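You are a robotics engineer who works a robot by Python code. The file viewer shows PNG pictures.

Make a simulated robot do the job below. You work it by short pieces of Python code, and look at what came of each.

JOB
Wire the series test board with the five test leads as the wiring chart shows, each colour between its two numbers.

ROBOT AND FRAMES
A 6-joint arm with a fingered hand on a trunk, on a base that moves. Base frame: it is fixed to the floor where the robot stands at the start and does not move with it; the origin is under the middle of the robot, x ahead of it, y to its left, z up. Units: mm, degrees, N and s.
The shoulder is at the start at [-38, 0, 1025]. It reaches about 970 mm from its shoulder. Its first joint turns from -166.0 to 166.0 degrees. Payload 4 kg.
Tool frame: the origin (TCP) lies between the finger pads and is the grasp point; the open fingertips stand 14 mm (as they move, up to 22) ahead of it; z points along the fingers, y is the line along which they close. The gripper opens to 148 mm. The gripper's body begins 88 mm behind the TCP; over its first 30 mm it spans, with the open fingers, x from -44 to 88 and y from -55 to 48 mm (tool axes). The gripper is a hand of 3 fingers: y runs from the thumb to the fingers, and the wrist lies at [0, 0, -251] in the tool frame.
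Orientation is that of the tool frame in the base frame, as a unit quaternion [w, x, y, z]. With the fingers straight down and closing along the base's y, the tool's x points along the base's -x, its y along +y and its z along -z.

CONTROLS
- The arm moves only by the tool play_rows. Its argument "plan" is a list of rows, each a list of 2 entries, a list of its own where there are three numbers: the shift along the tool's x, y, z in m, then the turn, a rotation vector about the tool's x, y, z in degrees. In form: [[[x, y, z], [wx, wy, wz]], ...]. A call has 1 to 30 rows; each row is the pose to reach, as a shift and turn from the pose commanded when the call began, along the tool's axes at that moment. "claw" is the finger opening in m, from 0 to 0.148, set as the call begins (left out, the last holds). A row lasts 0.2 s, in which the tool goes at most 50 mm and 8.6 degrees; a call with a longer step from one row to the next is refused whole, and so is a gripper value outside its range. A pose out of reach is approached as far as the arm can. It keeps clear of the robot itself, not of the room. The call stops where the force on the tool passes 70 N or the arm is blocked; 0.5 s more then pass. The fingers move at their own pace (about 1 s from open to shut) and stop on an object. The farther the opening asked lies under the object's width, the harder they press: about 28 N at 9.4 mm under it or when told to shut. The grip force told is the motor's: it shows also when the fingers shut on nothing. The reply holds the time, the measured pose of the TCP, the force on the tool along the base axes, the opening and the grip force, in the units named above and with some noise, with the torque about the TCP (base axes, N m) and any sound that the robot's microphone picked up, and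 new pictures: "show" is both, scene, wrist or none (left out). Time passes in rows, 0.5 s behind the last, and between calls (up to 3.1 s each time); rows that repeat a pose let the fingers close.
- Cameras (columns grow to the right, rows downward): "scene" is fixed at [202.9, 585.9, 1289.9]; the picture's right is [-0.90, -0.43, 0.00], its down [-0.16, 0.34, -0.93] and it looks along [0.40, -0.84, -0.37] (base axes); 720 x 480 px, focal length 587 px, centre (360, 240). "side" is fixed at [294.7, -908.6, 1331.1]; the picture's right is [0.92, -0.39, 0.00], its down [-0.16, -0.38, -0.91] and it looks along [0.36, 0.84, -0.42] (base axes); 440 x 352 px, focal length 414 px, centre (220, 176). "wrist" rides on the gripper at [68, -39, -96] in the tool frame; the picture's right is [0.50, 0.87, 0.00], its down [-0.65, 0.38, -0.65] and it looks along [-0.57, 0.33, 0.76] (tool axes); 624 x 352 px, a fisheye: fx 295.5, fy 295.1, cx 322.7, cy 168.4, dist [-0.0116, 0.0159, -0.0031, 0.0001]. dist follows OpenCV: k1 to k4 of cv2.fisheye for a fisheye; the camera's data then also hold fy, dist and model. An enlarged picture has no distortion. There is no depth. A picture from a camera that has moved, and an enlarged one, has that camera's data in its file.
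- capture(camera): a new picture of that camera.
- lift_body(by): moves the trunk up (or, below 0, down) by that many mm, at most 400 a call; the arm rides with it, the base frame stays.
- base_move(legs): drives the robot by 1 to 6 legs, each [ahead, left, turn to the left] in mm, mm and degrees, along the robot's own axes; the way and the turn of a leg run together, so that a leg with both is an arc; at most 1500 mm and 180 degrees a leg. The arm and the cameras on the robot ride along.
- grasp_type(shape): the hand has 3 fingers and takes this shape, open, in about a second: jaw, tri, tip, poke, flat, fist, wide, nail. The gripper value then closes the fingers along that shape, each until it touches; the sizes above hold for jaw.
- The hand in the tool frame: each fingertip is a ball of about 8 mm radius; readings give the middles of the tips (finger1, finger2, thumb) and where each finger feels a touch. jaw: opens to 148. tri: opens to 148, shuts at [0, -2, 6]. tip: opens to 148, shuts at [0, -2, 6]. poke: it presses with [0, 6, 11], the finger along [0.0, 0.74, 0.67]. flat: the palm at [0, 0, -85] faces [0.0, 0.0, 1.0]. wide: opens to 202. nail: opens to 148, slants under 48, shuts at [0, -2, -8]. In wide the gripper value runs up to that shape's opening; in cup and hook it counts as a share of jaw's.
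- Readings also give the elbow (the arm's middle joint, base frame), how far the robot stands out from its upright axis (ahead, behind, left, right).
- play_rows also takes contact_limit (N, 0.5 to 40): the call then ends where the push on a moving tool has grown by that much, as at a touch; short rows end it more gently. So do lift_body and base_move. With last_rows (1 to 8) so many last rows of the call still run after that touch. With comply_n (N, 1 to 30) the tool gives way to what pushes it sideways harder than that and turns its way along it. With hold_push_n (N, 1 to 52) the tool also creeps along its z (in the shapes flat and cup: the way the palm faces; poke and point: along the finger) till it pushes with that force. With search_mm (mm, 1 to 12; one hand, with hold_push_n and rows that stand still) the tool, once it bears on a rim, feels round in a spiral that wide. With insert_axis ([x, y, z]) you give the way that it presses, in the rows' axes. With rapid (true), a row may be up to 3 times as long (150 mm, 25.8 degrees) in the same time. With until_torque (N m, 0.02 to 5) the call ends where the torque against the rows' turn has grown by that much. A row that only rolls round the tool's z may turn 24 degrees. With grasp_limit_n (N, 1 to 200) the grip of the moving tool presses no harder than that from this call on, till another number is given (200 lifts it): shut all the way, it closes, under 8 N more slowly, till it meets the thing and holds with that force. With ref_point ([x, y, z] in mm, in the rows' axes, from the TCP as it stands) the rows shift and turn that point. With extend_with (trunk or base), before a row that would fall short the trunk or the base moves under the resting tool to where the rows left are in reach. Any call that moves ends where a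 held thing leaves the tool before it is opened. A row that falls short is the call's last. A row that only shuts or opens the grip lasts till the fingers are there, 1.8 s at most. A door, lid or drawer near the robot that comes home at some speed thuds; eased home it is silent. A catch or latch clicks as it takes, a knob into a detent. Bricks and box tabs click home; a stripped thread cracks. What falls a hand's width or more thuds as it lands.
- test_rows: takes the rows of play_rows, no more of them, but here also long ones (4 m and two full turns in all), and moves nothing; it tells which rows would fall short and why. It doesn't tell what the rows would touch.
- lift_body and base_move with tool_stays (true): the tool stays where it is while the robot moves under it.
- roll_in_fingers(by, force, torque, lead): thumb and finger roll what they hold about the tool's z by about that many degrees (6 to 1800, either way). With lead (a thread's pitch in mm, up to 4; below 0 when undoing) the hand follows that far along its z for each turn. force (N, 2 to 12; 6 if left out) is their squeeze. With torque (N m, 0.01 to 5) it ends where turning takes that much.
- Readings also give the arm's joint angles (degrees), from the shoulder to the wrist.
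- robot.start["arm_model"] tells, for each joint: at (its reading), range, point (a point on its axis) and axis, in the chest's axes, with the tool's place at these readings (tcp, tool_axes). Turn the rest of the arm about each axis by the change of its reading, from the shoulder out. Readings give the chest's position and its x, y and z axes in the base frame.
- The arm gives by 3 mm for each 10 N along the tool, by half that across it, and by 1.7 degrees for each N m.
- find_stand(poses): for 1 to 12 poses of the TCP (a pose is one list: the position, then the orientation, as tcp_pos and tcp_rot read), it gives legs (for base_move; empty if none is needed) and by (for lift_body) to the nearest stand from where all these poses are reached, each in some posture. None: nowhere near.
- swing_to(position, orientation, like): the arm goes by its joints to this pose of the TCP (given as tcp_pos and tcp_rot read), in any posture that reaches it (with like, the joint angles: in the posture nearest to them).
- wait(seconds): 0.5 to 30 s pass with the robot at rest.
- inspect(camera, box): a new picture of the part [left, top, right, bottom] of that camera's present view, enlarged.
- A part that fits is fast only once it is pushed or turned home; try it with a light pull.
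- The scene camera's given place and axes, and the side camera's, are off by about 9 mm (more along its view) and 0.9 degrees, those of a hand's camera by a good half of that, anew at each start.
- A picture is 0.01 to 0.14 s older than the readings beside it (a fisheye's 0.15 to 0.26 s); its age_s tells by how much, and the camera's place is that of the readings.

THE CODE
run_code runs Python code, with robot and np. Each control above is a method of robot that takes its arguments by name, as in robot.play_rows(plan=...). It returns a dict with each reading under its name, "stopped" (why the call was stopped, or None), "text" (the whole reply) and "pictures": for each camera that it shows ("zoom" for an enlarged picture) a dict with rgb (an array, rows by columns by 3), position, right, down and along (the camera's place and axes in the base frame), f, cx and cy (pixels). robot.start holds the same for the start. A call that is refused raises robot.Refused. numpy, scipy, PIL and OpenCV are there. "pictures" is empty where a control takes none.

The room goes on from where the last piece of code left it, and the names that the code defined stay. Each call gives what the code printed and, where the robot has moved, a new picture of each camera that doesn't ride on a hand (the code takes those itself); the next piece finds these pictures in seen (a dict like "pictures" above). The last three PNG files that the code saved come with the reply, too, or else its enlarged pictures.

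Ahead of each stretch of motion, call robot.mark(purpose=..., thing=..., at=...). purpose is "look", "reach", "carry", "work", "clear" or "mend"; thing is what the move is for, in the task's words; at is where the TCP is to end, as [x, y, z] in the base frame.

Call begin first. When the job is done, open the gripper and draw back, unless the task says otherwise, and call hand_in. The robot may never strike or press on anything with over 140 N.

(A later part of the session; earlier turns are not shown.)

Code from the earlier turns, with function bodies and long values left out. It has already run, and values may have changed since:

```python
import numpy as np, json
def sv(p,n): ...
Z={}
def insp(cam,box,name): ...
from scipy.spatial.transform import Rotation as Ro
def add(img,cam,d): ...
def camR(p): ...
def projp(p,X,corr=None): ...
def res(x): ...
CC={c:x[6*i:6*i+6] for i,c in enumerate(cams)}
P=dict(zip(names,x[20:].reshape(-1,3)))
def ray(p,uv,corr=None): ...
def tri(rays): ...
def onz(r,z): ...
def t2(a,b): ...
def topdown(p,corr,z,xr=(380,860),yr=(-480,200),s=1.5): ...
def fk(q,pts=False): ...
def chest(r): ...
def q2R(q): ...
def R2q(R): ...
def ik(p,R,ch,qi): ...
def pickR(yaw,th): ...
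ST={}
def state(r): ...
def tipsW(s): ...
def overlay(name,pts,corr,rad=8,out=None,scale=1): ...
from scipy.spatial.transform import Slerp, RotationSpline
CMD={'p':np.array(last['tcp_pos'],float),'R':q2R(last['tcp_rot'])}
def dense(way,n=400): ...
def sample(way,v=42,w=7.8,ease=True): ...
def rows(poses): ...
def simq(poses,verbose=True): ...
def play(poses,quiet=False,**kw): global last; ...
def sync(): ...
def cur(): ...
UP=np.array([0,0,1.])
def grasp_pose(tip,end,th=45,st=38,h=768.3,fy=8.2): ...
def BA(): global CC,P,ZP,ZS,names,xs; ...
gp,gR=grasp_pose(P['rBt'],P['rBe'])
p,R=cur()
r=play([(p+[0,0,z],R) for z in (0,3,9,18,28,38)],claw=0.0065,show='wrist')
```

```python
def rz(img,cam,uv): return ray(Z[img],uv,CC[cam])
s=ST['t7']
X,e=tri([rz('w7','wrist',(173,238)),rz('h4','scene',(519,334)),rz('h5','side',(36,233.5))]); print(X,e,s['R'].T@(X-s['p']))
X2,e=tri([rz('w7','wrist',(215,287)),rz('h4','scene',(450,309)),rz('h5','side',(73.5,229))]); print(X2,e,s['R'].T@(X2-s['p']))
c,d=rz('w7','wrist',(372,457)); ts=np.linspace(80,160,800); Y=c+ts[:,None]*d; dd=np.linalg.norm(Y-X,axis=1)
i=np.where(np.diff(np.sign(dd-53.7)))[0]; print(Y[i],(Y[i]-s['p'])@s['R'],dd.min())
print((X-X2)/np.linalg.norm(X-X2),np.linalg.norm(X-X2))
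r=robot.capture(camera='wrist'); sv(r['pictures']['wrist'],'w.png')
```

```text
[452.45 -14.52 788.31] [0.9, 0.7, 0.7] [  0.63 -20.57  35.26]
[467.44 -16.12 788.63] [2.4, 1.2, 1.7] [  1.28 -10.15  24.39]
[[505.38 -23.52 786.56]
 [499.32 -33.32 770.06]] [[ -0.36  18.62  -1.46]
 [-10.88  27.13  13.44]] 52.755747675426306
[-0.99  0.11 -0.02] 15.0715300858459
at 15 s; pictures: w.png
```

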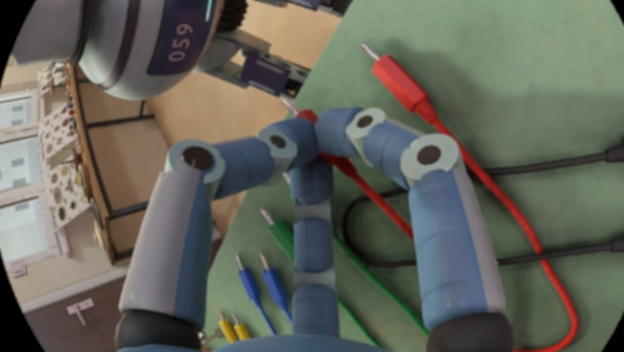

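```python
def unit(v): v=np.array(v,float); return v/np.linalg.norm(v)
def insR(a_t,psi):
    a=unit(a_t); z=np.array([0,0,1.]); h=unit(z-a*(a@z))
    A=np.array([a,h,np.cross(a,h)]).T
    aw=-UP; hw=np.array([np.cos(np.radians(psi)),np.sin(np.radians(psi)),0])
    B=np.array([aw,hw,np.cross(aw,hw)]).T
    return B@A.T
tip_t=np.array([0.6,-20.6,35.3]); ax_t=unit(tip_t-np.array([-0.4,18.6,-1.5]))
def carry_way(sock,psi,hover=12,mids=None):
    p,R=cur(); R1=insR(ax_t,psi); p1=P[sock]+UP*hover-R1@tip_t
    sl=Slerp([0,1],Ro.from_matrix([R,R1]))
    w=[(p,R)]
    for f,fr,z in mids or [(0.2,0.22,850),(0.72,0.75,880)]:
        pm=p+(p1-p)*f; pm[2]=z; w.append((pm,sl(fr).as_matrix()))
    return w+[(p1,R1)]
for psi in (-30,-9,15,25,35):
    ps=sample(carry_way('S4',psi),v=35,w=7); print(psi); o=simq(ps); print(o[-1])
```

```text
-30
n 15 qmin [ -12.54   16.49   90.24 -104.74   25.82    7.8     0.  ] qmax [ -1.28  38.86 113.64   6.23  81.11 136.19   0.  ] maxstep [ 1.16  4.83  2.29 21.83  6.15 23.56  0.  ]
[ -12.54   26.07  113.53 -104.74   32.49  136.19    0.  ]
-9
n 15 qmin [  -4.31   14.32   90.32 -152.21    9.06    6.79    0.  ] qmax [ -1.26  38.81 120.19   6.24  81.02 161.16   0.  ] maxstep [ 0.34  4.95  2.82 64.86  8.15 64.7   0.  ]
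[  -4.28   22.91  120.19 -152.21   22.38  161.16    0.  ]
15
n 15 qmin [  -1.28   14.52   90.26    4.89   12.08 -155.07    0.  ] qmax [  6.69  38.85 119.03 136.81  81.09   5.64   0.  ] maxstep [ 1.14  4.88  2.73 46.57  7.83 49.24  0.  ]
[   6.69   23.45  119.03  136.81   24.32 -155.07    0.  ]
25
n 16 qmin [  -1.21   15.42   90.11    5.42   20.07 -143.39    0.  ] qmax [ 10.64  39.09 115.96 114.41  81.32   5.24   0.  ] maxstep [ 1.4   4.51  2.35 24.95  6.32 28.3   0.  ]
[  10.64   24.98  115.8   114.41   29.28 -143.39    0.  ]
35
n 16 qmin [  -1.18   16.86   90.06    5.68   28.18 -136.16    0.  ] qmax [ 13.83  39.13 112.07  97.18  81.38   4.85   0.  ] maxstep [ 1.68  4.42  2.13 17.21  5.62 20.8   0.  ]
[  13.83   27.18  111.15   97.18   35.5  -136.16    0.  ]
at 15 s; pictures: none, as the robot has not moved
```

```python
way=carry_way('S4',30); ps=sample(way,v=32,w=6); o=simq(ps)
robot.mark(purpose='carry',thing='red test lead to socket 4',at=[float(v) for v in way[-1][0]])
r=play(ps,show='wrist'); ST['t8']=state(r)
insp('wrist',[200,10,420,230],'w8'); overlay('w8',[P['S4'],P['S3'],P['S5'],ST['t8']['p']+ST['t8']['R']@tip_t],CC['wrist'],rad=2,out='o1')
insp('scene',[190,280,310,360],'h8'); overlay('h8',[P['S4'],P['S3'],P['S5'],ST['t8']['p']+ST['t8']['R']@tip_t],CC['scene'],rad=2,out='o2')
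insp('side',[190,155,280,227],'s8'); overlay('s8',[P['S4'],P['S3'],P['S5'],ST['t8']['p']+ST['t8']['R']@tip_t],CC['side'],rad=2,out='o3',scale=2)
```

```text
n 18 qmin [  -1.19   16.08   89.96    5.59   24.34 -139.32    0.  ] qmax [ 12.34  39.41 114.14 105.24  81.56   5.24   0.  ] maxstep [ 1.36  3.98  1.97 18.59  5.25 21.61  0.  ]
time: 15.9
tcp_pos: [491.0, -20.4, 799.3]
tcp_rot: [-0.289, 0.701, 0.602, -0.251]
ft_force: [0.4, 0.2, 0.4]
wrist_torque: [0.01, -0.01, -0.01]
width: 5.4
grip_force: 0.1
shape: jaw
fingertips: [[10.3, 7.8, 6.4], [-9.7, 6.6, 6.7], [0.3, -10.7, 6.1]]
joint angles: [-1.2, 41.5, 0.0, 89.0, 6.7, 83.2, 6.6]
elbow: [420.7, -53.2, 1226.4]
joints allow a turn about the tool's z of: [160.0, -170.0]
trunk travel left (down, up): [-175.0, 142.0]
robot x, y, heading: [139.8, -56.6, 0.2]
stands out: [584.0, 313.0, 359.0, 260.0]
chest position: [71.9, -59.4, 1030.4]
chest axes: [[0.9823, 0.0017, -0.1875], [-0.0017, 1.0, 0.0], [0.1875, 0.0003, 0.9823]]
stopped in row 2: the held thing left the tool; the commanded pose is now the measured one
cmd-meas [-0.12 -0.02 -0.12] [0. 0. 0.]
w8 711.5 352.1 459.2 (624, 624, 3)
h8 3520.8 1020.0 -240.0 (480, 720, 3)
s8 2022.4 146.7 102.7 (352, 440, 3)
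at 16 s; pictures: scene, side, o2.png, s8.png, o3.png
```

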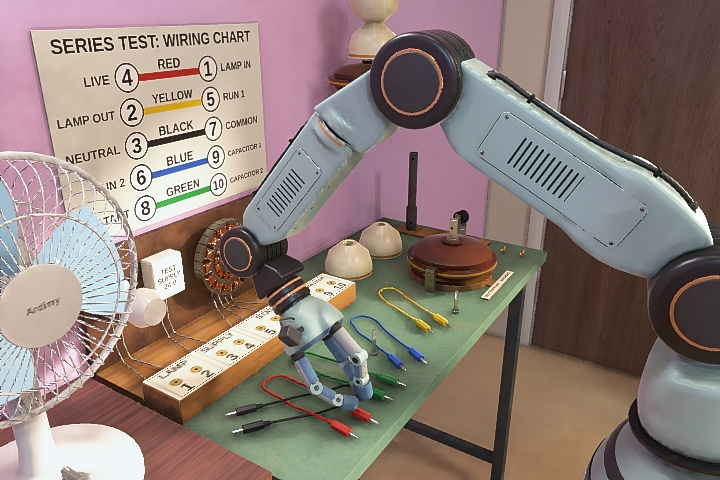

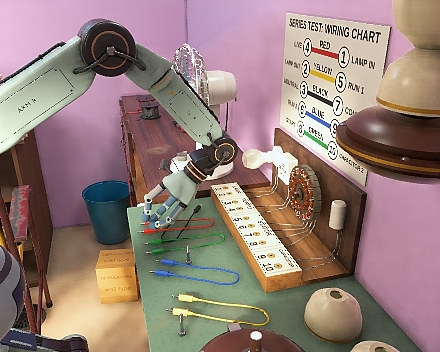

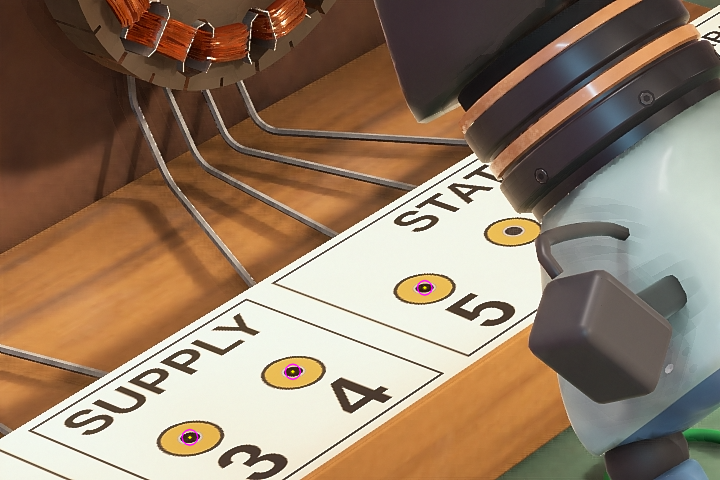

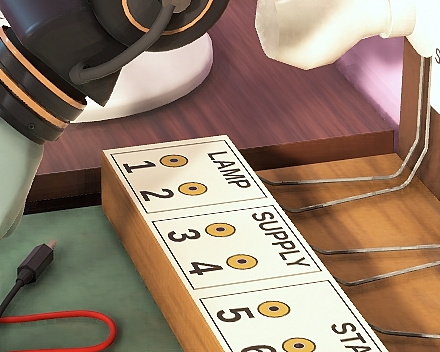

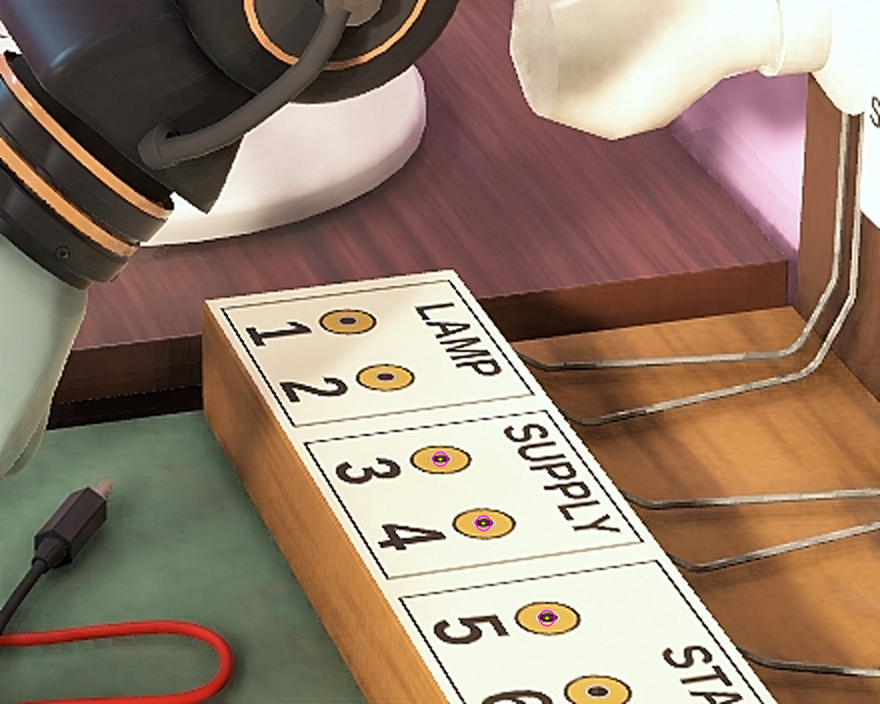

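```python
insp('wrist',[270,40,420,190],'w9')
insp('scene',[315,385,405,445],'h9')
insp('side',[130,200,205,260],'s9'); overlay('s9',[],CC['side'],scale=2)
```

```text
w9 1111.1 215.0 538.9 (624, 624, 3)
h9 4694.3 360.0 -1160.0 (480, 720, 3)
s9 2426.9 528.0 -140.8 (352, 440, 3)
at 16 s; pictures: w9.png, h9.png, s9.png
```

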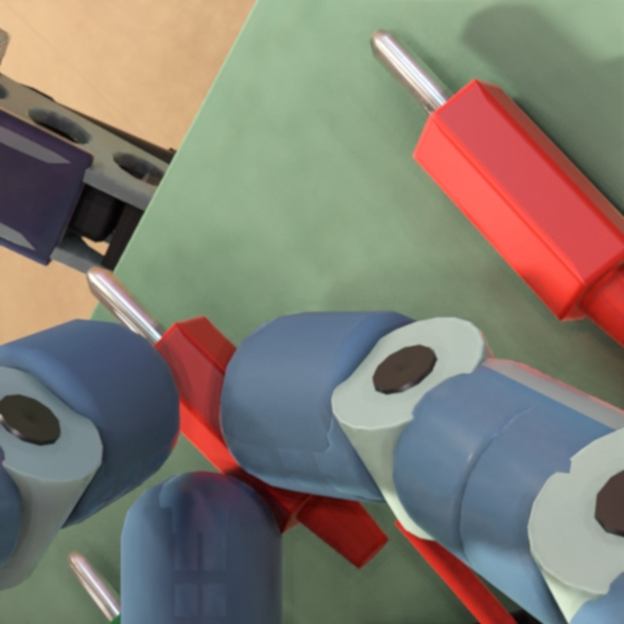

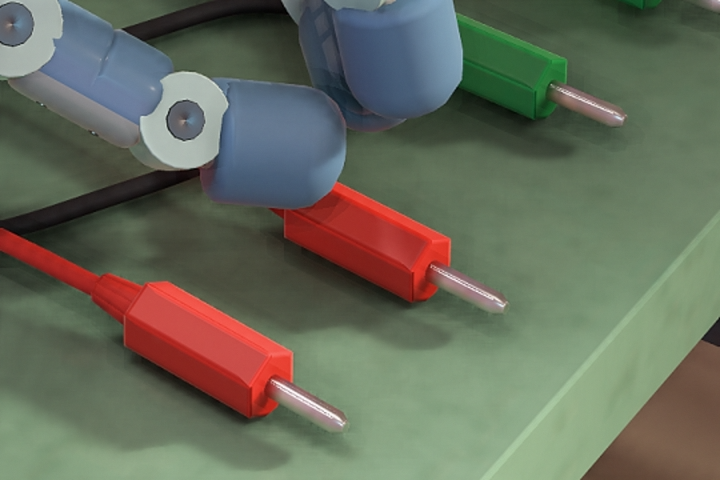

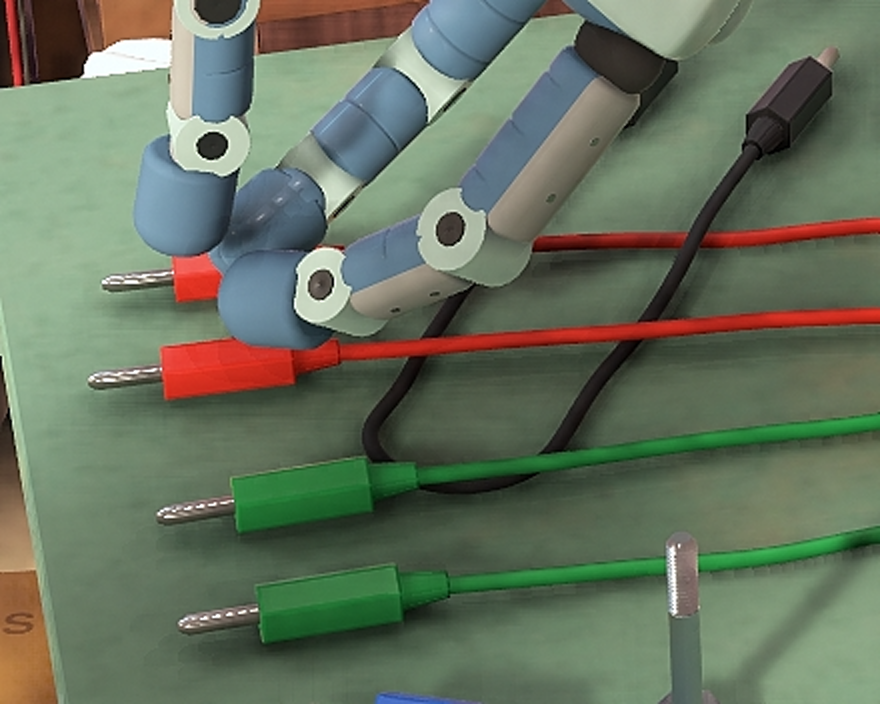

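```python
X,e=tri([rz('h9','scene',(507,309)),rz('s9','side',(44,190.5))]); print(X,e)
E=onz(rz('s9','side',(170,175.5)),X[2]+0.5); print(E,np.linalg.norm(E-X))
gp,gR=grasp_pose(X,E,th=50,st=37,h=768.0,fy=7.2); print(gp)
robot.mark(purpose='mend',thing='red test lead, first plug',at=list(map(float,gp)))
r=play(sample([cur(),(gp+[0,0,14],gR)],v=10,w=3)+[(gp+[0,0,z],gR) for z in (9,4,1,0)],claw=0.022)
r=play([(gp,gR)],claw=0.010,show='wrist'); ST['t9']=state(r); print(tipsW(ST['t9']))
insp('wrist',[230,30,430,230],'w7'); overlay('w7',tipsW(ST['t9']),CC['wrist'])
insp('scene',[305,375,395,435],'h4'); overlay('h4',tipsW(ST['t9']),CC['scene'])
insp('side',[130,195,205,255],'h5'); overlay('h5',tipsW(ST['t9']),CC['side'],scale=2)
```

```text
[454.89 -12.12 763.63] [0.2, 0.2]
[508.2  -22.21 764.13] 54.25280003389326
[491.22 -19.   777.37]
time: 18.2
tcp_pos: [490.9, -20.4, 778.3]
tcp_rot: [-0.326, 0.698, 0.578, -0.269]
ft_force: [0.1, 1.1, 2.1]
wrist_torque: [0.02, -0.01, -0.01]
width: 20.9
grip_force: 0.1
shape: jaw
fingertips: [[17.4, 7.8, 6.0], [-15.7, 8.7, 6.5], [0.3, -19.7, 6.4]]
touch: [[18.6, 15.5, 11.3], [-18.8, 14.6, 10.9], -]
joint angles: [-0.3, 47.3, 0.0, 84.2, 8.5, 87.2, 6.8]
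elbow: [439.4, -59.4, 1190.2]
joints allow a turn about the tool's z of: [160.0, -180.0]
trunk travel left (down, up): [-175.0, 142.0]
robot x, y, heading: [139.8, -56.6, 0.2]
stands out: [600.0, 313.0, 359.0, 260.0]
chest position: [71.7, -59.4, 1030.4]
chest axes: [[0.9823, 0.0017, -0.1874], [-0.0017, 1.0, -0.0001], [0.1874, 0.0004, 0.9823]]
cmd-meas [ 0.32  1.4  -0.93] [-0.08  0.01  0.06]
time: 19.3
tcp_pos: [490.9, -20.6, 778.3]
tcp_rot: [-0.326, 0.698, 0.578, -0.269]
ft_force: [-0.5, 0.0, 2.9]
mean force: [-0.14, 0.0, 1.16]
wrist_torque: [0.02, -0.01, -0.04]
width: 8.2
grip_force: 0.1
shape: jaw
fingertips: [[12.2, 6.1, 5.0], [-11.6, 6.1, 6.8], [-0.1, -13.0, 6.3]]
touch: [[6.0, 9.4, 7.9], [-6.3, 8.9, 8.7], -]
joint angles: [-0.3, 47.4, 0.0, 84.2, 8.5, 87.2, 6.8]
elbow: [439.4, -59.4, 1190.2]
joints allow a turn about the tool's z of: [160.0, -180.0]
trunk travel left (down, up): [-175.0, 142.0]
robot x, y, heading: [139.8, -56.6, 0.2]
stands out: [600.0, 313.0, 359.0, 260.0]
chest position: [71.7, -59.4, 1030.4]
chest axes: [[0.9823, 0.0017, -0.1874], [-0.0017, 1.0, 0.0], [0.1874, 0.0003, 0.9823]]
cmd-meas [ 0.32  1.6  -0.93] [-0.08  0.01  0.06]
[[493.27  -8.62 770.43]
 [487.47 -31.74 769.24]
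 [477.93 -18.24 784.21]]
w7 813.9 287.1 438.9 (624, 624, 3)
h4 4694.3 440.0 -1080.0 (480, 720, 3)
h5 2426.9 528.0 -111.5 (352, 440, 3)
at 19 s; pictures: scene, side, w7.png, h4.png, h5.png
```

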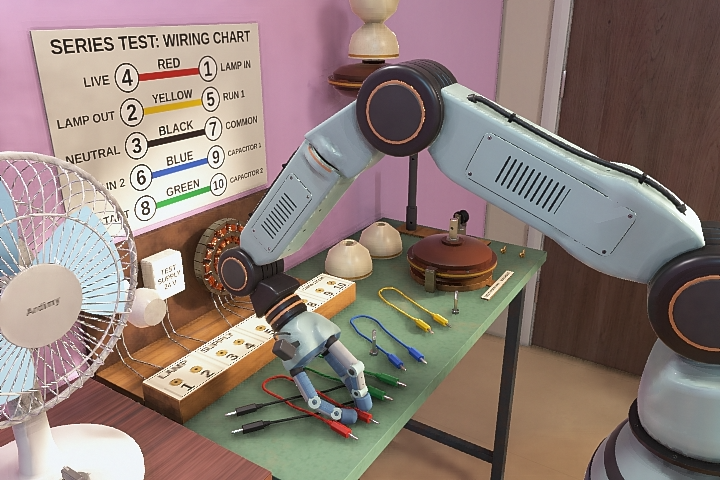

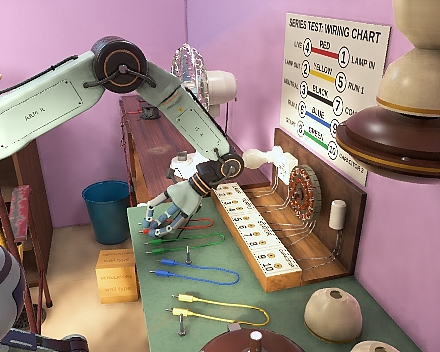

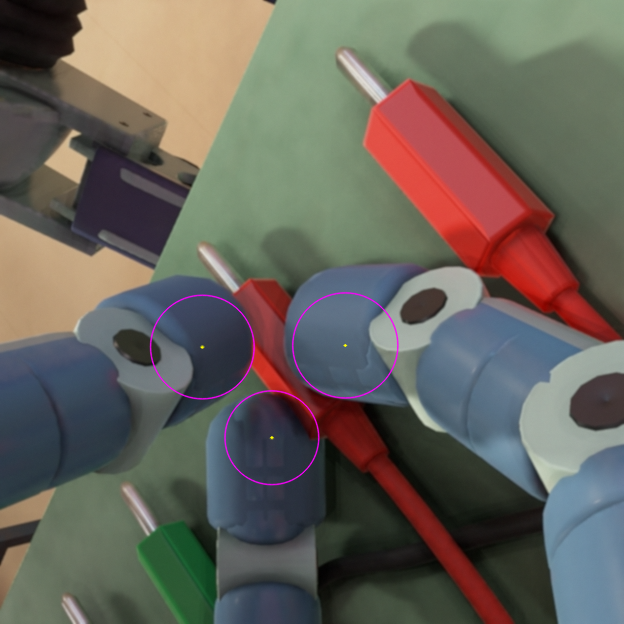

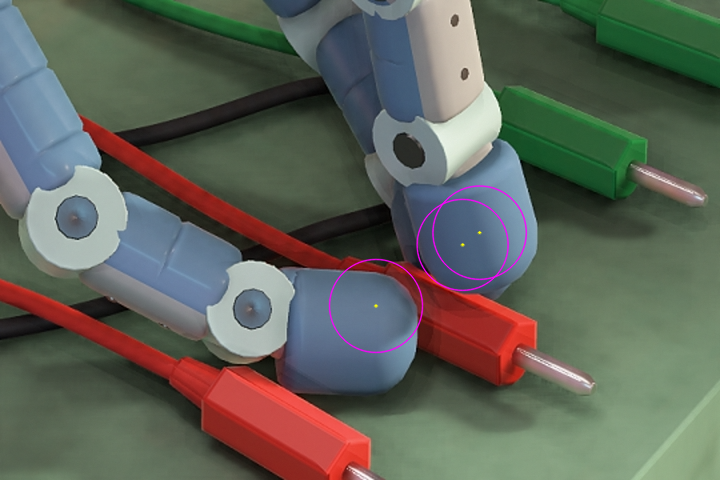

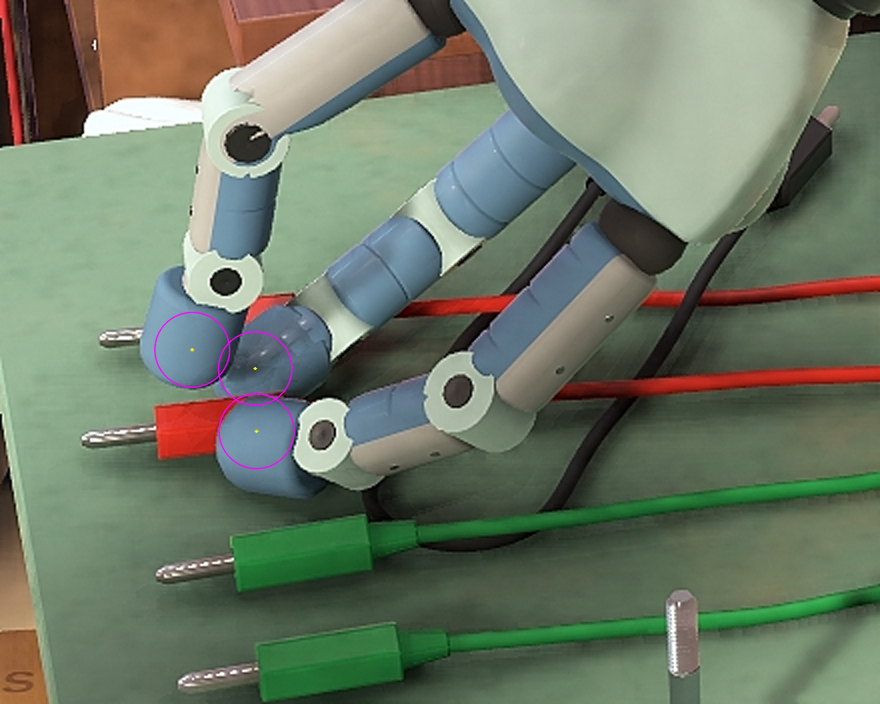

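```python
p,R=cur()
r=play([(p+[0,0,z],R) for z in (3,9,16,20)],show='wrist'); ST['t10']=state(r); print(tipsW(ST['t10']))
insp('wrist',[230,30,430,230],'w7'); overlay('w7',tipsW(ST['t10']),CC['wrist'])
insp('scene',[305,368,395,428],'h4'); overlay('h4',tipsW(ST['t10']),CC['scene'])
insp('side',[130,190,205,250],'h5'); overlay('h5',tipsW(ST['t10']),CC['side'],scale=2)
```

```text
time: 20.6
tcp_pos: [489.4, -18.7, 798.9]
tcp_rot: [-0.326, 0.698, 0.578, -0.269]
ft_force: [-0.2, -0.4, -0.5]
wrist_torque: [0.0, -0.02, -0.02]
width: 9.3
grip_force: 0.0
shape: jaw
fingertips: [[11.4, 7.3, 5.1], [-11.1, 6.8, 6.2], [-0.1, -13.0, 6.3]]
joint angles: [-0.4, 45.0, 0.0, 85.1, 8.5, 88.6, 7.1]
elbow: [431.6, -57.0, 1204.6]
joints allow a turn about the tool's z of: [160.0, -180.0]
trunk travel left (down, up): [-175.0, 142.0]
robot x, y, heading: [139.8, -56.6, 0.2]
stands out: [599.0, 313.0, 359.0, 260.0]
chest position: [71.8, -59.4, 1030.4]
chest axes: [[0.9823, 0.0017, -0.1874], [-0.0017, 1.0, 0.0], [0.1874, 0.0003, 0.9823]]
cmd-meas [ 1.82 -0.3  -1.53] [-0.08  0.01  0.06]
[[492.31  -7.64 790.04]
 [486.95 -29.52 789.69]
 [476.43 -16.34 804.81]]
w7 813.9 287.1 438.9 (624, 624, 3)
h4 4694.3 440.0 -1024.0 (480, 720, 3)
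h5 2426.9 528.0 -82.1 (352, 440, 3)
at 21 s; pictures: scene, side, w7.png, h4.png, h5.png
```

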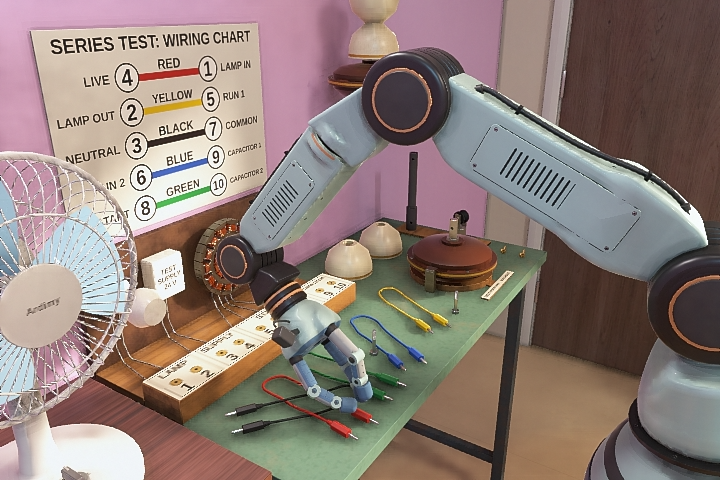

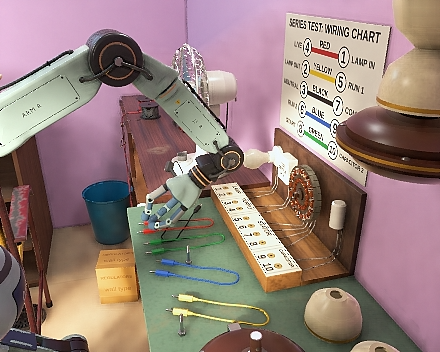

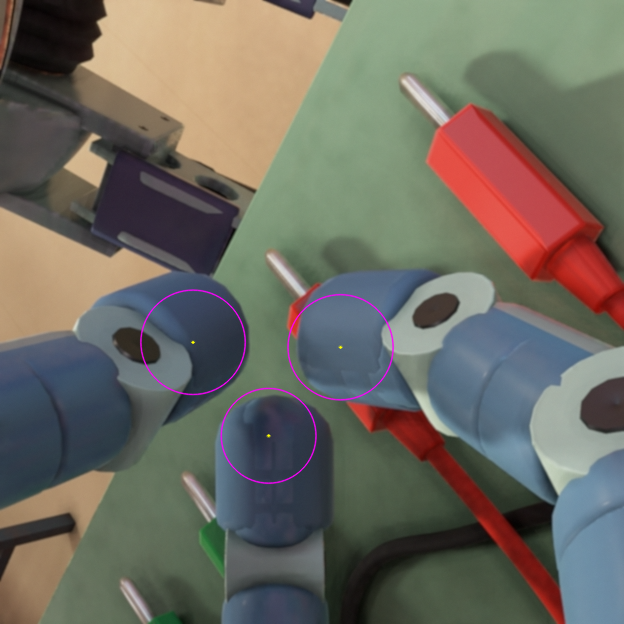

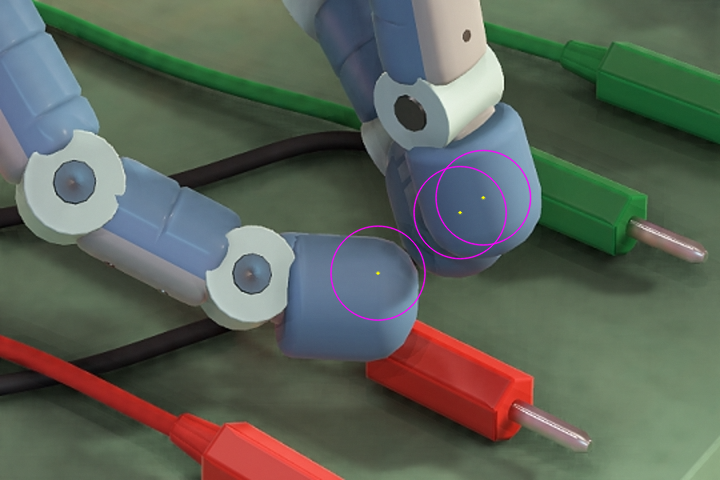

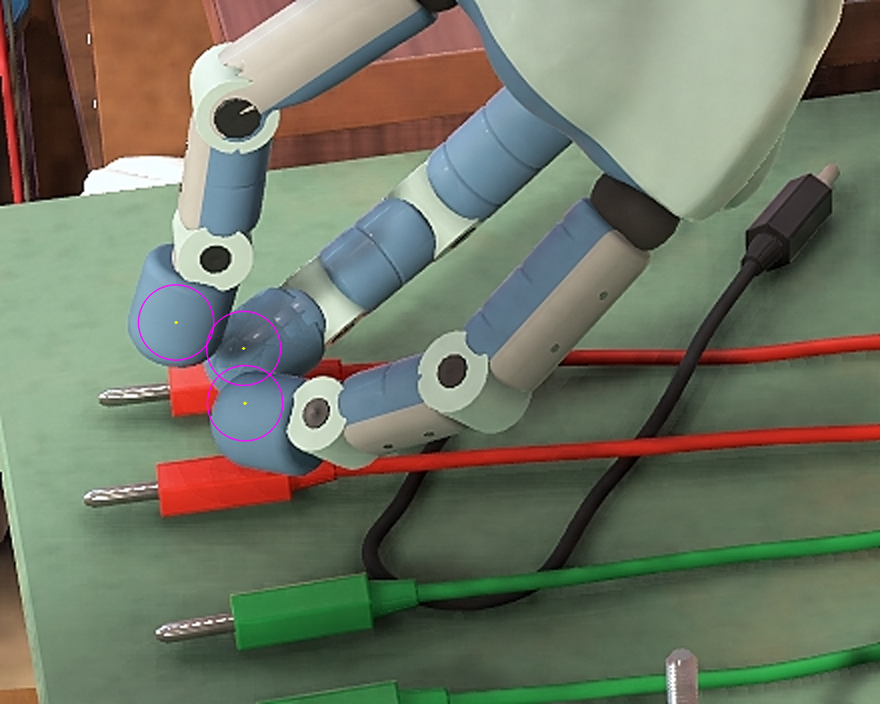

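```python
X,e=tri([rz('h4','scene',(588,445)),rz('h5','side',(42,249.5))]); print(X,e)
E=onz(rz('h5','side',(168,235)),X[2]+0.5); print(E,np.linalg.norm(E-X))
gp,gR=grasp_pose(X,E,th=25,st=39,h=768.0,fy=7.2); print(gp)
robot.mark(purpose='mend',thing='red test lead, first plug',at=list(map(float,gp)))
r=play(sample([cur(),(gp+[0,0,42],gR)],v=20,w=7),quiet=True)
r=robot.grasp_type(shape='nail'); last=r; print(r['text'])
r=play([(gp+[0,0,z],gR) for z in (40,36,31,26,22,20)],claw=0.022,show='wrist'); ST['t11']=state(r); print(tipsW(ST['t11']))
insp('wrist',[210,30,450,270],'w7'); overlay('w7',tipsW(ST['t11']),CC['wrist'])
insp('scene',[295,355,415,435],'h4'); overlay('h4',tipsW(ST['t11']),CC['scene'])
insp('side',[125,185,205,249],'h5'); overlay('h5',tipsW(ST['t11']),CC['side'],scale=2)
```

```text
[454.34 -11.97 763.73] [0.1, 0.1]
[507.18 -22.66 764.23] 53.91464317979579
[488.66 -18.91 776.48]
cmd-meas [-0.54 -0.61 -1.02] [-0.25  0.15 -0.24]
time: 22.9
tcp_pos: [489.0, -18.4, 819.4]
tcp_rot: [-0.168, 0.754, 0.62, -0.136]
ft_force: [1.1, 0.2, 0.1]
wrist_torque: [-0.02, 0.01, 0.0]
width: 147.1
grip_force: 0.1
shape: nail
fingertips: [[69.7, 40.4, 7.0], [-70.4, 40.2, 6.0], [0.0, -81.9, 7.5]]
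joint angles: [-2.2, 26.1, 0.0, 106.6, 6.2, 60.9, 9.4]
elbow: [357.6, -52.1, 1302.9]
trunk travel left (down, up): [-175.0, 142.0]
robot x, y, heading: [139.8, -56.6, 0.2]
stands out: [506.0, 313.0, 359.0, 260.0]
chest position: [71.8, -59.4, 1030.4]
chest axes: [[0.9823, 0.0017, -0.1875], [-0.0017, 1.0, 0.0], [0.1875, 0.0003, 0.9823]]
time: 24.5
tcp_pos: [488.2, -19.7, 798.2]
tcp_rot: [-0.168, 0.754, 0.62, -0.136]
ft_force: [0.5, 0.3, 0.1]
wrist_torque: [0.01, 0.0, -0.01]
width: 55.6
grip_force: 0.1
shape: nail
fingertips: [[26.4, 14.7, -6.6], [-23.5, 13.8, -6.8], [-0.1, -41.3, 3.1]]
joint angles: [-2.2, 28.5, 0.0, 106.8, 6.3, 58.4, 9.1]
elbow: [366.0, -49.6, 1288.2]
joints allow a turn about the tool's z of: [160.0, -180.0]
trunk travel left (down, up): [-175.0, 142.0]
robot x, y, heading: [139.8, -56.6, 0.2]
stands out: [506.0, 313.0, 359.0, 260.0]
chest position: [71.8, -59.4, 1030.4]
chest axes: [[0.9823, 0.0017, -0.1875], [-0.0017, 1.0, 0.0], [0.1875, 0.0003, 0.9823]]
cmd-meas [ 0.46  0.79 -1.72] [-0.18  0.07 -0.26]
[[509.13   3.08 798.06]
 [498.73 -45.74 798.46]
 [450.16 -12.33 812.82]]
w7 664.8 290.3 365.4 (624, 624, 3)
h4 3520.8 390.0 -690.0 (480, 720, 3)
h5 2275.2 522.5 -49.5 (352, 440, 3)
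at 25 s; pictures: scene, side, w7.png, h4.png, h5.png
```

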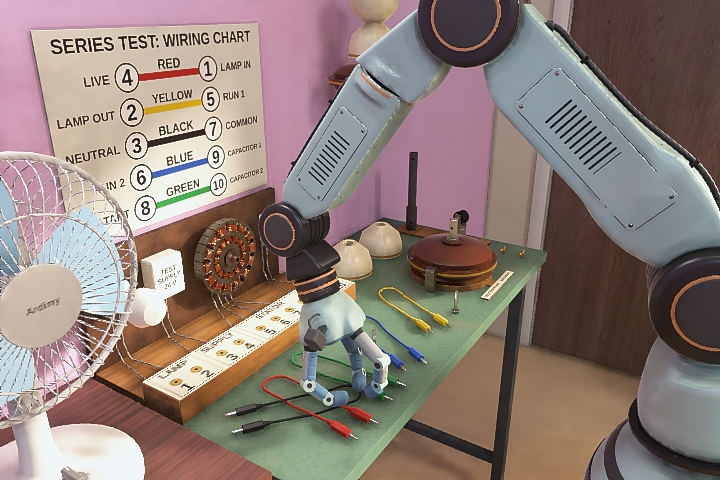

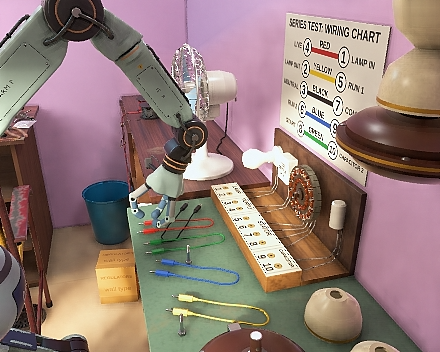

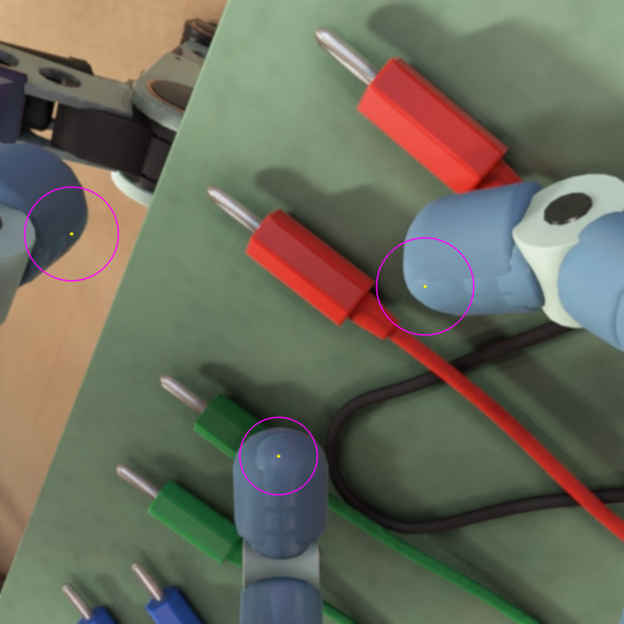

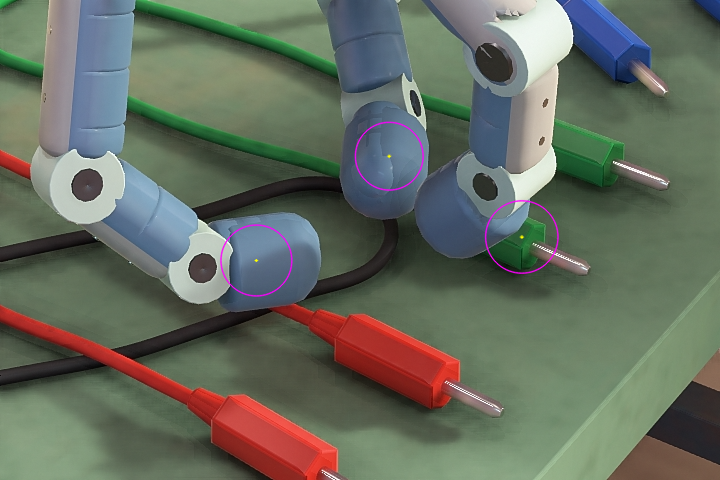

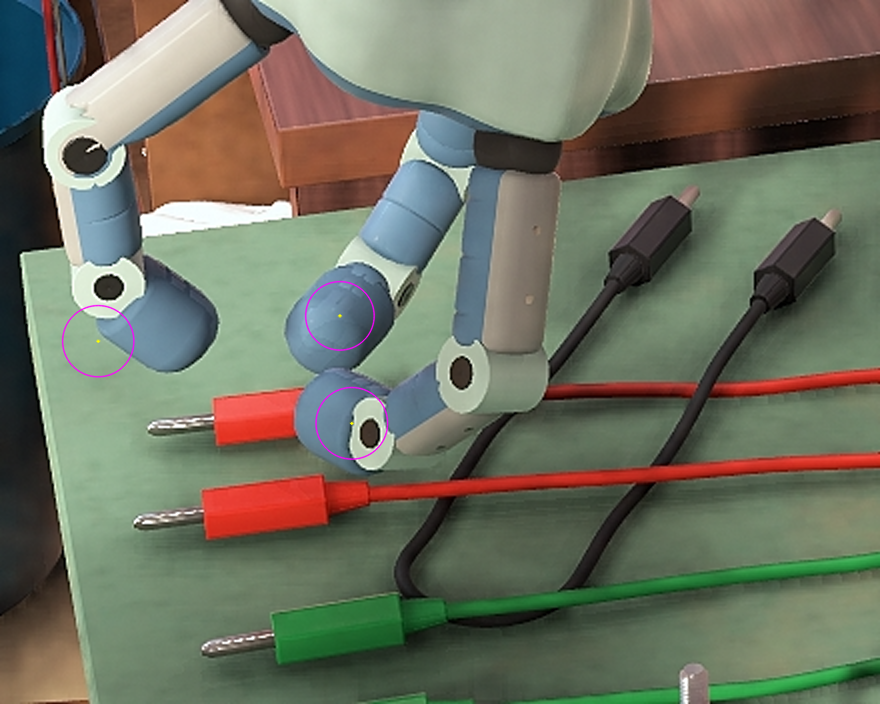

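```python
r=robot.capture(camera='wrist'); print(r['text'], r.keys())
sv(r['pictures']['wrist'],'w.png')
insp('scene',[322,383,382,423],'h4')
insp('side',[130,205,190,253],'h5'); overlay('h5',[],CC['side'],scale=2)
```

```text
taken dict_keys(['stopped', 'text', 'taken', 'pictures'])
h4 7041.5 456.0 -1716.0 (480, 720, 3)
h5 3033.6 660.0 -212.7 (352, 440, 3)
at 25 s; pictures: w.png, h4.png, h5.png
```

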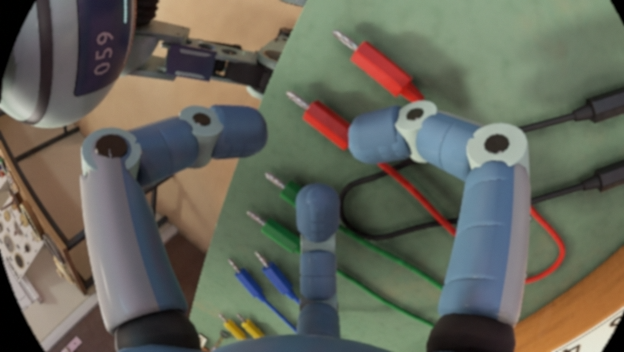

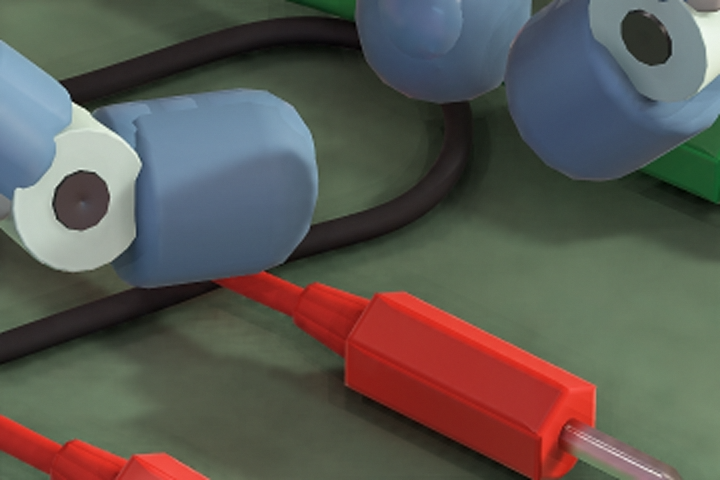

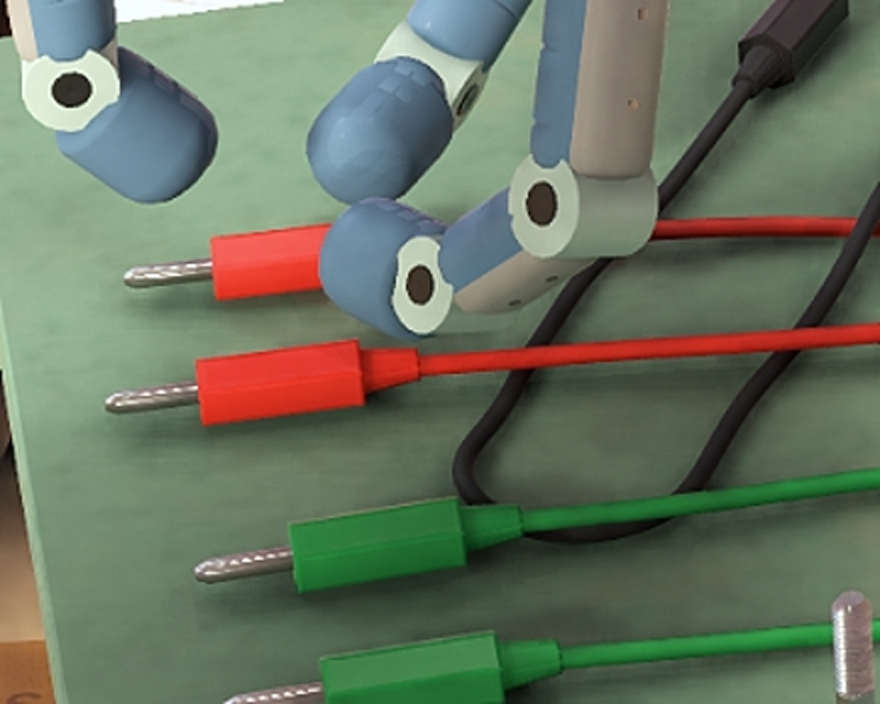

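```python
gp,gR=grasp_pose(X,E,th=45,st=37,h=768.0,fy=7.2); print(gp)
robot.mark(purpose='mend',thing='red test lead, first plug',at=list(map(float,gp)))
r=play(sample([cur(),(gp+[0,0,48],gR)],v=20,w=7),quiet=True)
r=robot.grasp_type(shape='jaw'); last=r
r=play([(gp+[0,0,z],gR) for z in (47,45,42,37,30,22,14,8,3,0)],claw=0.022,show='wrist'); ST['t12']=state(r); print(tipsW(ST['t12']))
insp('wrist',[230,30,430,230],'w7'); overlay('w7',tipsW(ST['t12']),CC['wrist'])
insp('scene',[305,375,425,455],'h4'); overlay('h4',tipsW(ST['t12']),CC['scene'])
e1=onz(rz('w7','wrist',(240,0)),759); print(e1)
```

```text
[489.78 -19.14 777.33]
cmd-meas [-0.22  0.96 -2.37] [-0.12  0.   -0.07]
time: 31.8
tcp_pos: [490.2, -18.8, 779.5]
tcp_rot: [-0.297, 0.715, 0.586, -0.242]
ft_force: [-1.2, 0.5, 0.6]
wrist_torque: [-0.04, 0.0, 0.0]
width: 21.6
grip_force: 0.1
shape: jaw
fingertips: [[15.3, 8.6, 6.2], [-17.3, 7.6, 6.5], [-0.1, -18.4, 6.1]]
touch: [-, [-13.3, 11.6, 15.0], -]
joint angles: [-0.4, 43.7, 0.0, 89.1, 8.6, 80.9, 7.1]
elbow: [430.5, -54.2, 1211.4]
joints allow a turn about the tool's z of: [160.0, -180.0]
trunk travel left (down, up): [-175.0, 142.0]
robot x, y, heading: [139.7, -56.6, 0.2]
stands out: [583.0, 313.0, 359.0, 260.0]
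chest position: [71.7, -59.4, 1030.4]
chest axes: [[0.9823, 0.0017, -0.1874], [-0.0017, 1.0, 0.0], [0.1874, 0.0003, 0.9823]]
cmd-meas [-0.42 -0.34 -2.17] [-0.12  0.   -0.07]
[[494.88  -4.11 769.07]
 [487.55 -35.89 769.49]
 [473.2  -15.5  788.2 ]]
w7 813.9 287.1 438.9 (624, 624, 3)
h4 3520.8 330.0 -810.0 (480, 720, 3)
[440.8   29.11 759.  ]
at 32 s; pictures: scene, side, w7.png, h4.png
```

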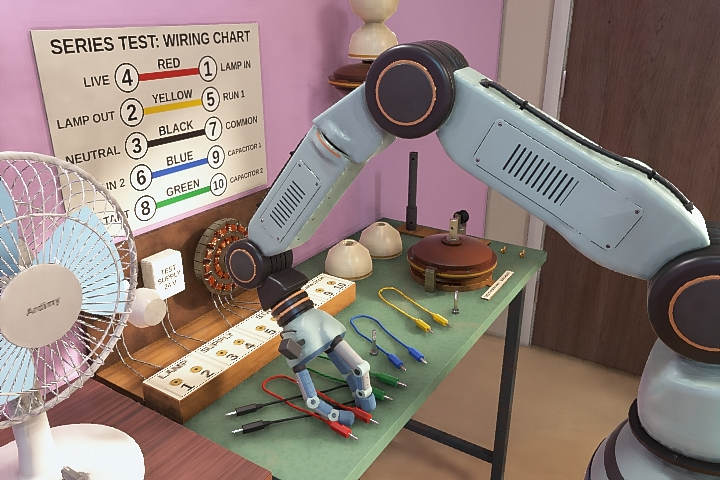

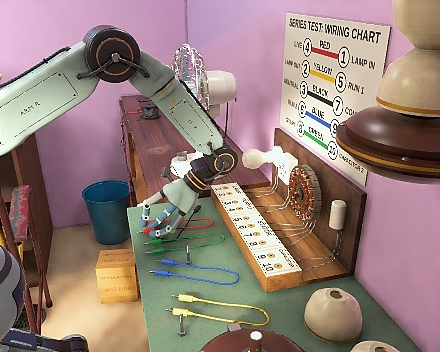

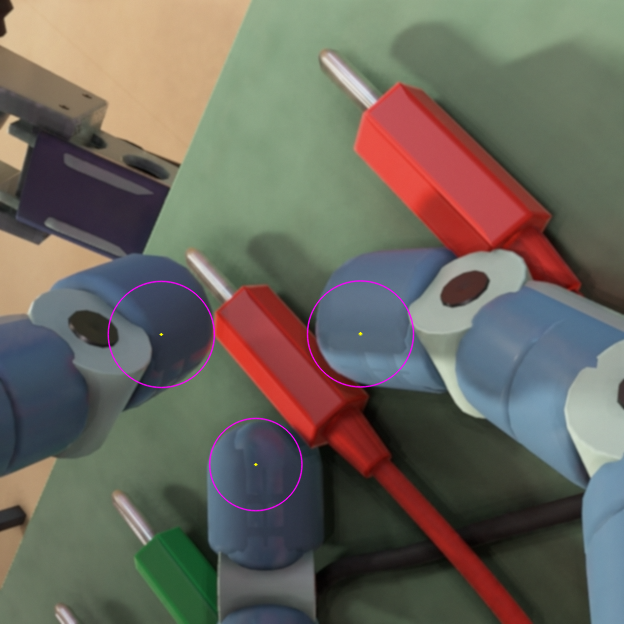

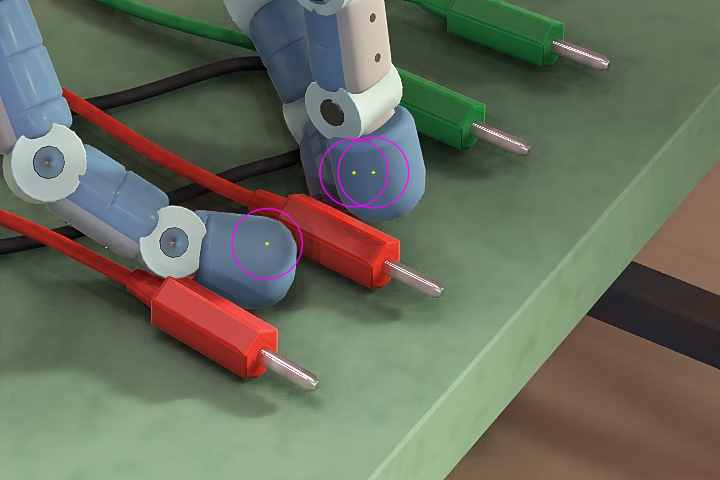

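```python
ed=np.array([onz(rz('w7','wrist',uv),759) for uv in [(249,0),(145,253),(0,585)]]+[onz(rz('h4','scene',uv),759) for uv in [(372,470),(720,68)]]); print(ed)
p,R=cur(); 
d=np.array([-1,0.05,0])
robot.mark(purpose='carry',thing='red test lead, first plug, to the table edge',at=[float(v) for v in p+d*86+[0,0,3]])
ps=[(p+[0,0,-1.5],R),(p+[0,0,-1.5],R)]+[(p+d*s+[0,0,z],R) for s,z in [(4,2),(20,4),(44,4),(68,3),(82,2),(86,1)]]
r=play(ps,claw=0.0065,show='wrist'); ST['t13']=state(r); print(tipsW(ST['t13']))
insp('wrist',[210,20,450,260],'w7'); overlay('w7',tipsW(ST['t13']),CC['wrist'])
insp('scene',[330,385,450,465],'h4'); overlay('h4',tipsW(ST['t13']),CC['scene'])
insp('side',[95,195,175,259],'h5'); overlay('h5',tipsW(ST['t13']),CC['side'],scale=2)
```

```text
[[ 442.75   29.77  759.  ]
 [ 437.21  -21.33  759.  ]
 [ 422.33 -132.06  759.  ]
 [ 446.77   42.42  759.  ]
 [ 427.36 -126.67  759.  ]]
time: 34.1
tcp_pos: [403.2, -14.3, 778.7]
tcp_rot: [-0.297, 0.715, 0.586, -0.242]
ft_force: [0.0, -0.5, 1.4]
wrist_torque: [0.0, -0.04, 0.0]
width: 11.6
grip_force: 15.3
shape: jaw
fingertips: [[9.8, 1.5, 2.9], [-8.8, 2.3, 4.1], [0.3, -5.8, 2.2]]
touch: [[4.9, 2.5, 7.3], [-4.8, 3.8, 8.6], -]
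joint angles: [-1.1, 35.6, 0.0, 109.1, 9.5, 69.1, 5.6]
elbow: [400.8, -53.6, 1253.3]
joints allow a turn about the tool's z of: [160.0, -170.0]
trunk travel left (down, up): [-175.0, 142.0]
robot x, y, heading: [139.8, -56.6, 0.2]
stands out: [497.0, 313.0, 359.0, 260.0]
chest position: [71.8, -59.4, 1030.4]
chest axes: [[0.9823, 0.0017, -0.1875], [-0.0017, 1.0, 0.0], [0.1875, 0.0003, 0.9823]]
cmd-meas [ 0.58 -0.54 -0.37] [-0.12  0.   -0.07]
[[404.16  -4.49 775.61]
 [400.22 -22.67 774.16]
 [397.71 -12.9  781.25]]
w7 655.7 290.1 393.7 (624, 624, 3)
h4 3520.8 180.0 -870.0 (480, 720, 3)
h5 2275.2 687.5 -104.5 (352, 440, 3)
at 34 s; pictures: scene, side, w7.png, h4.png, h5.png
```

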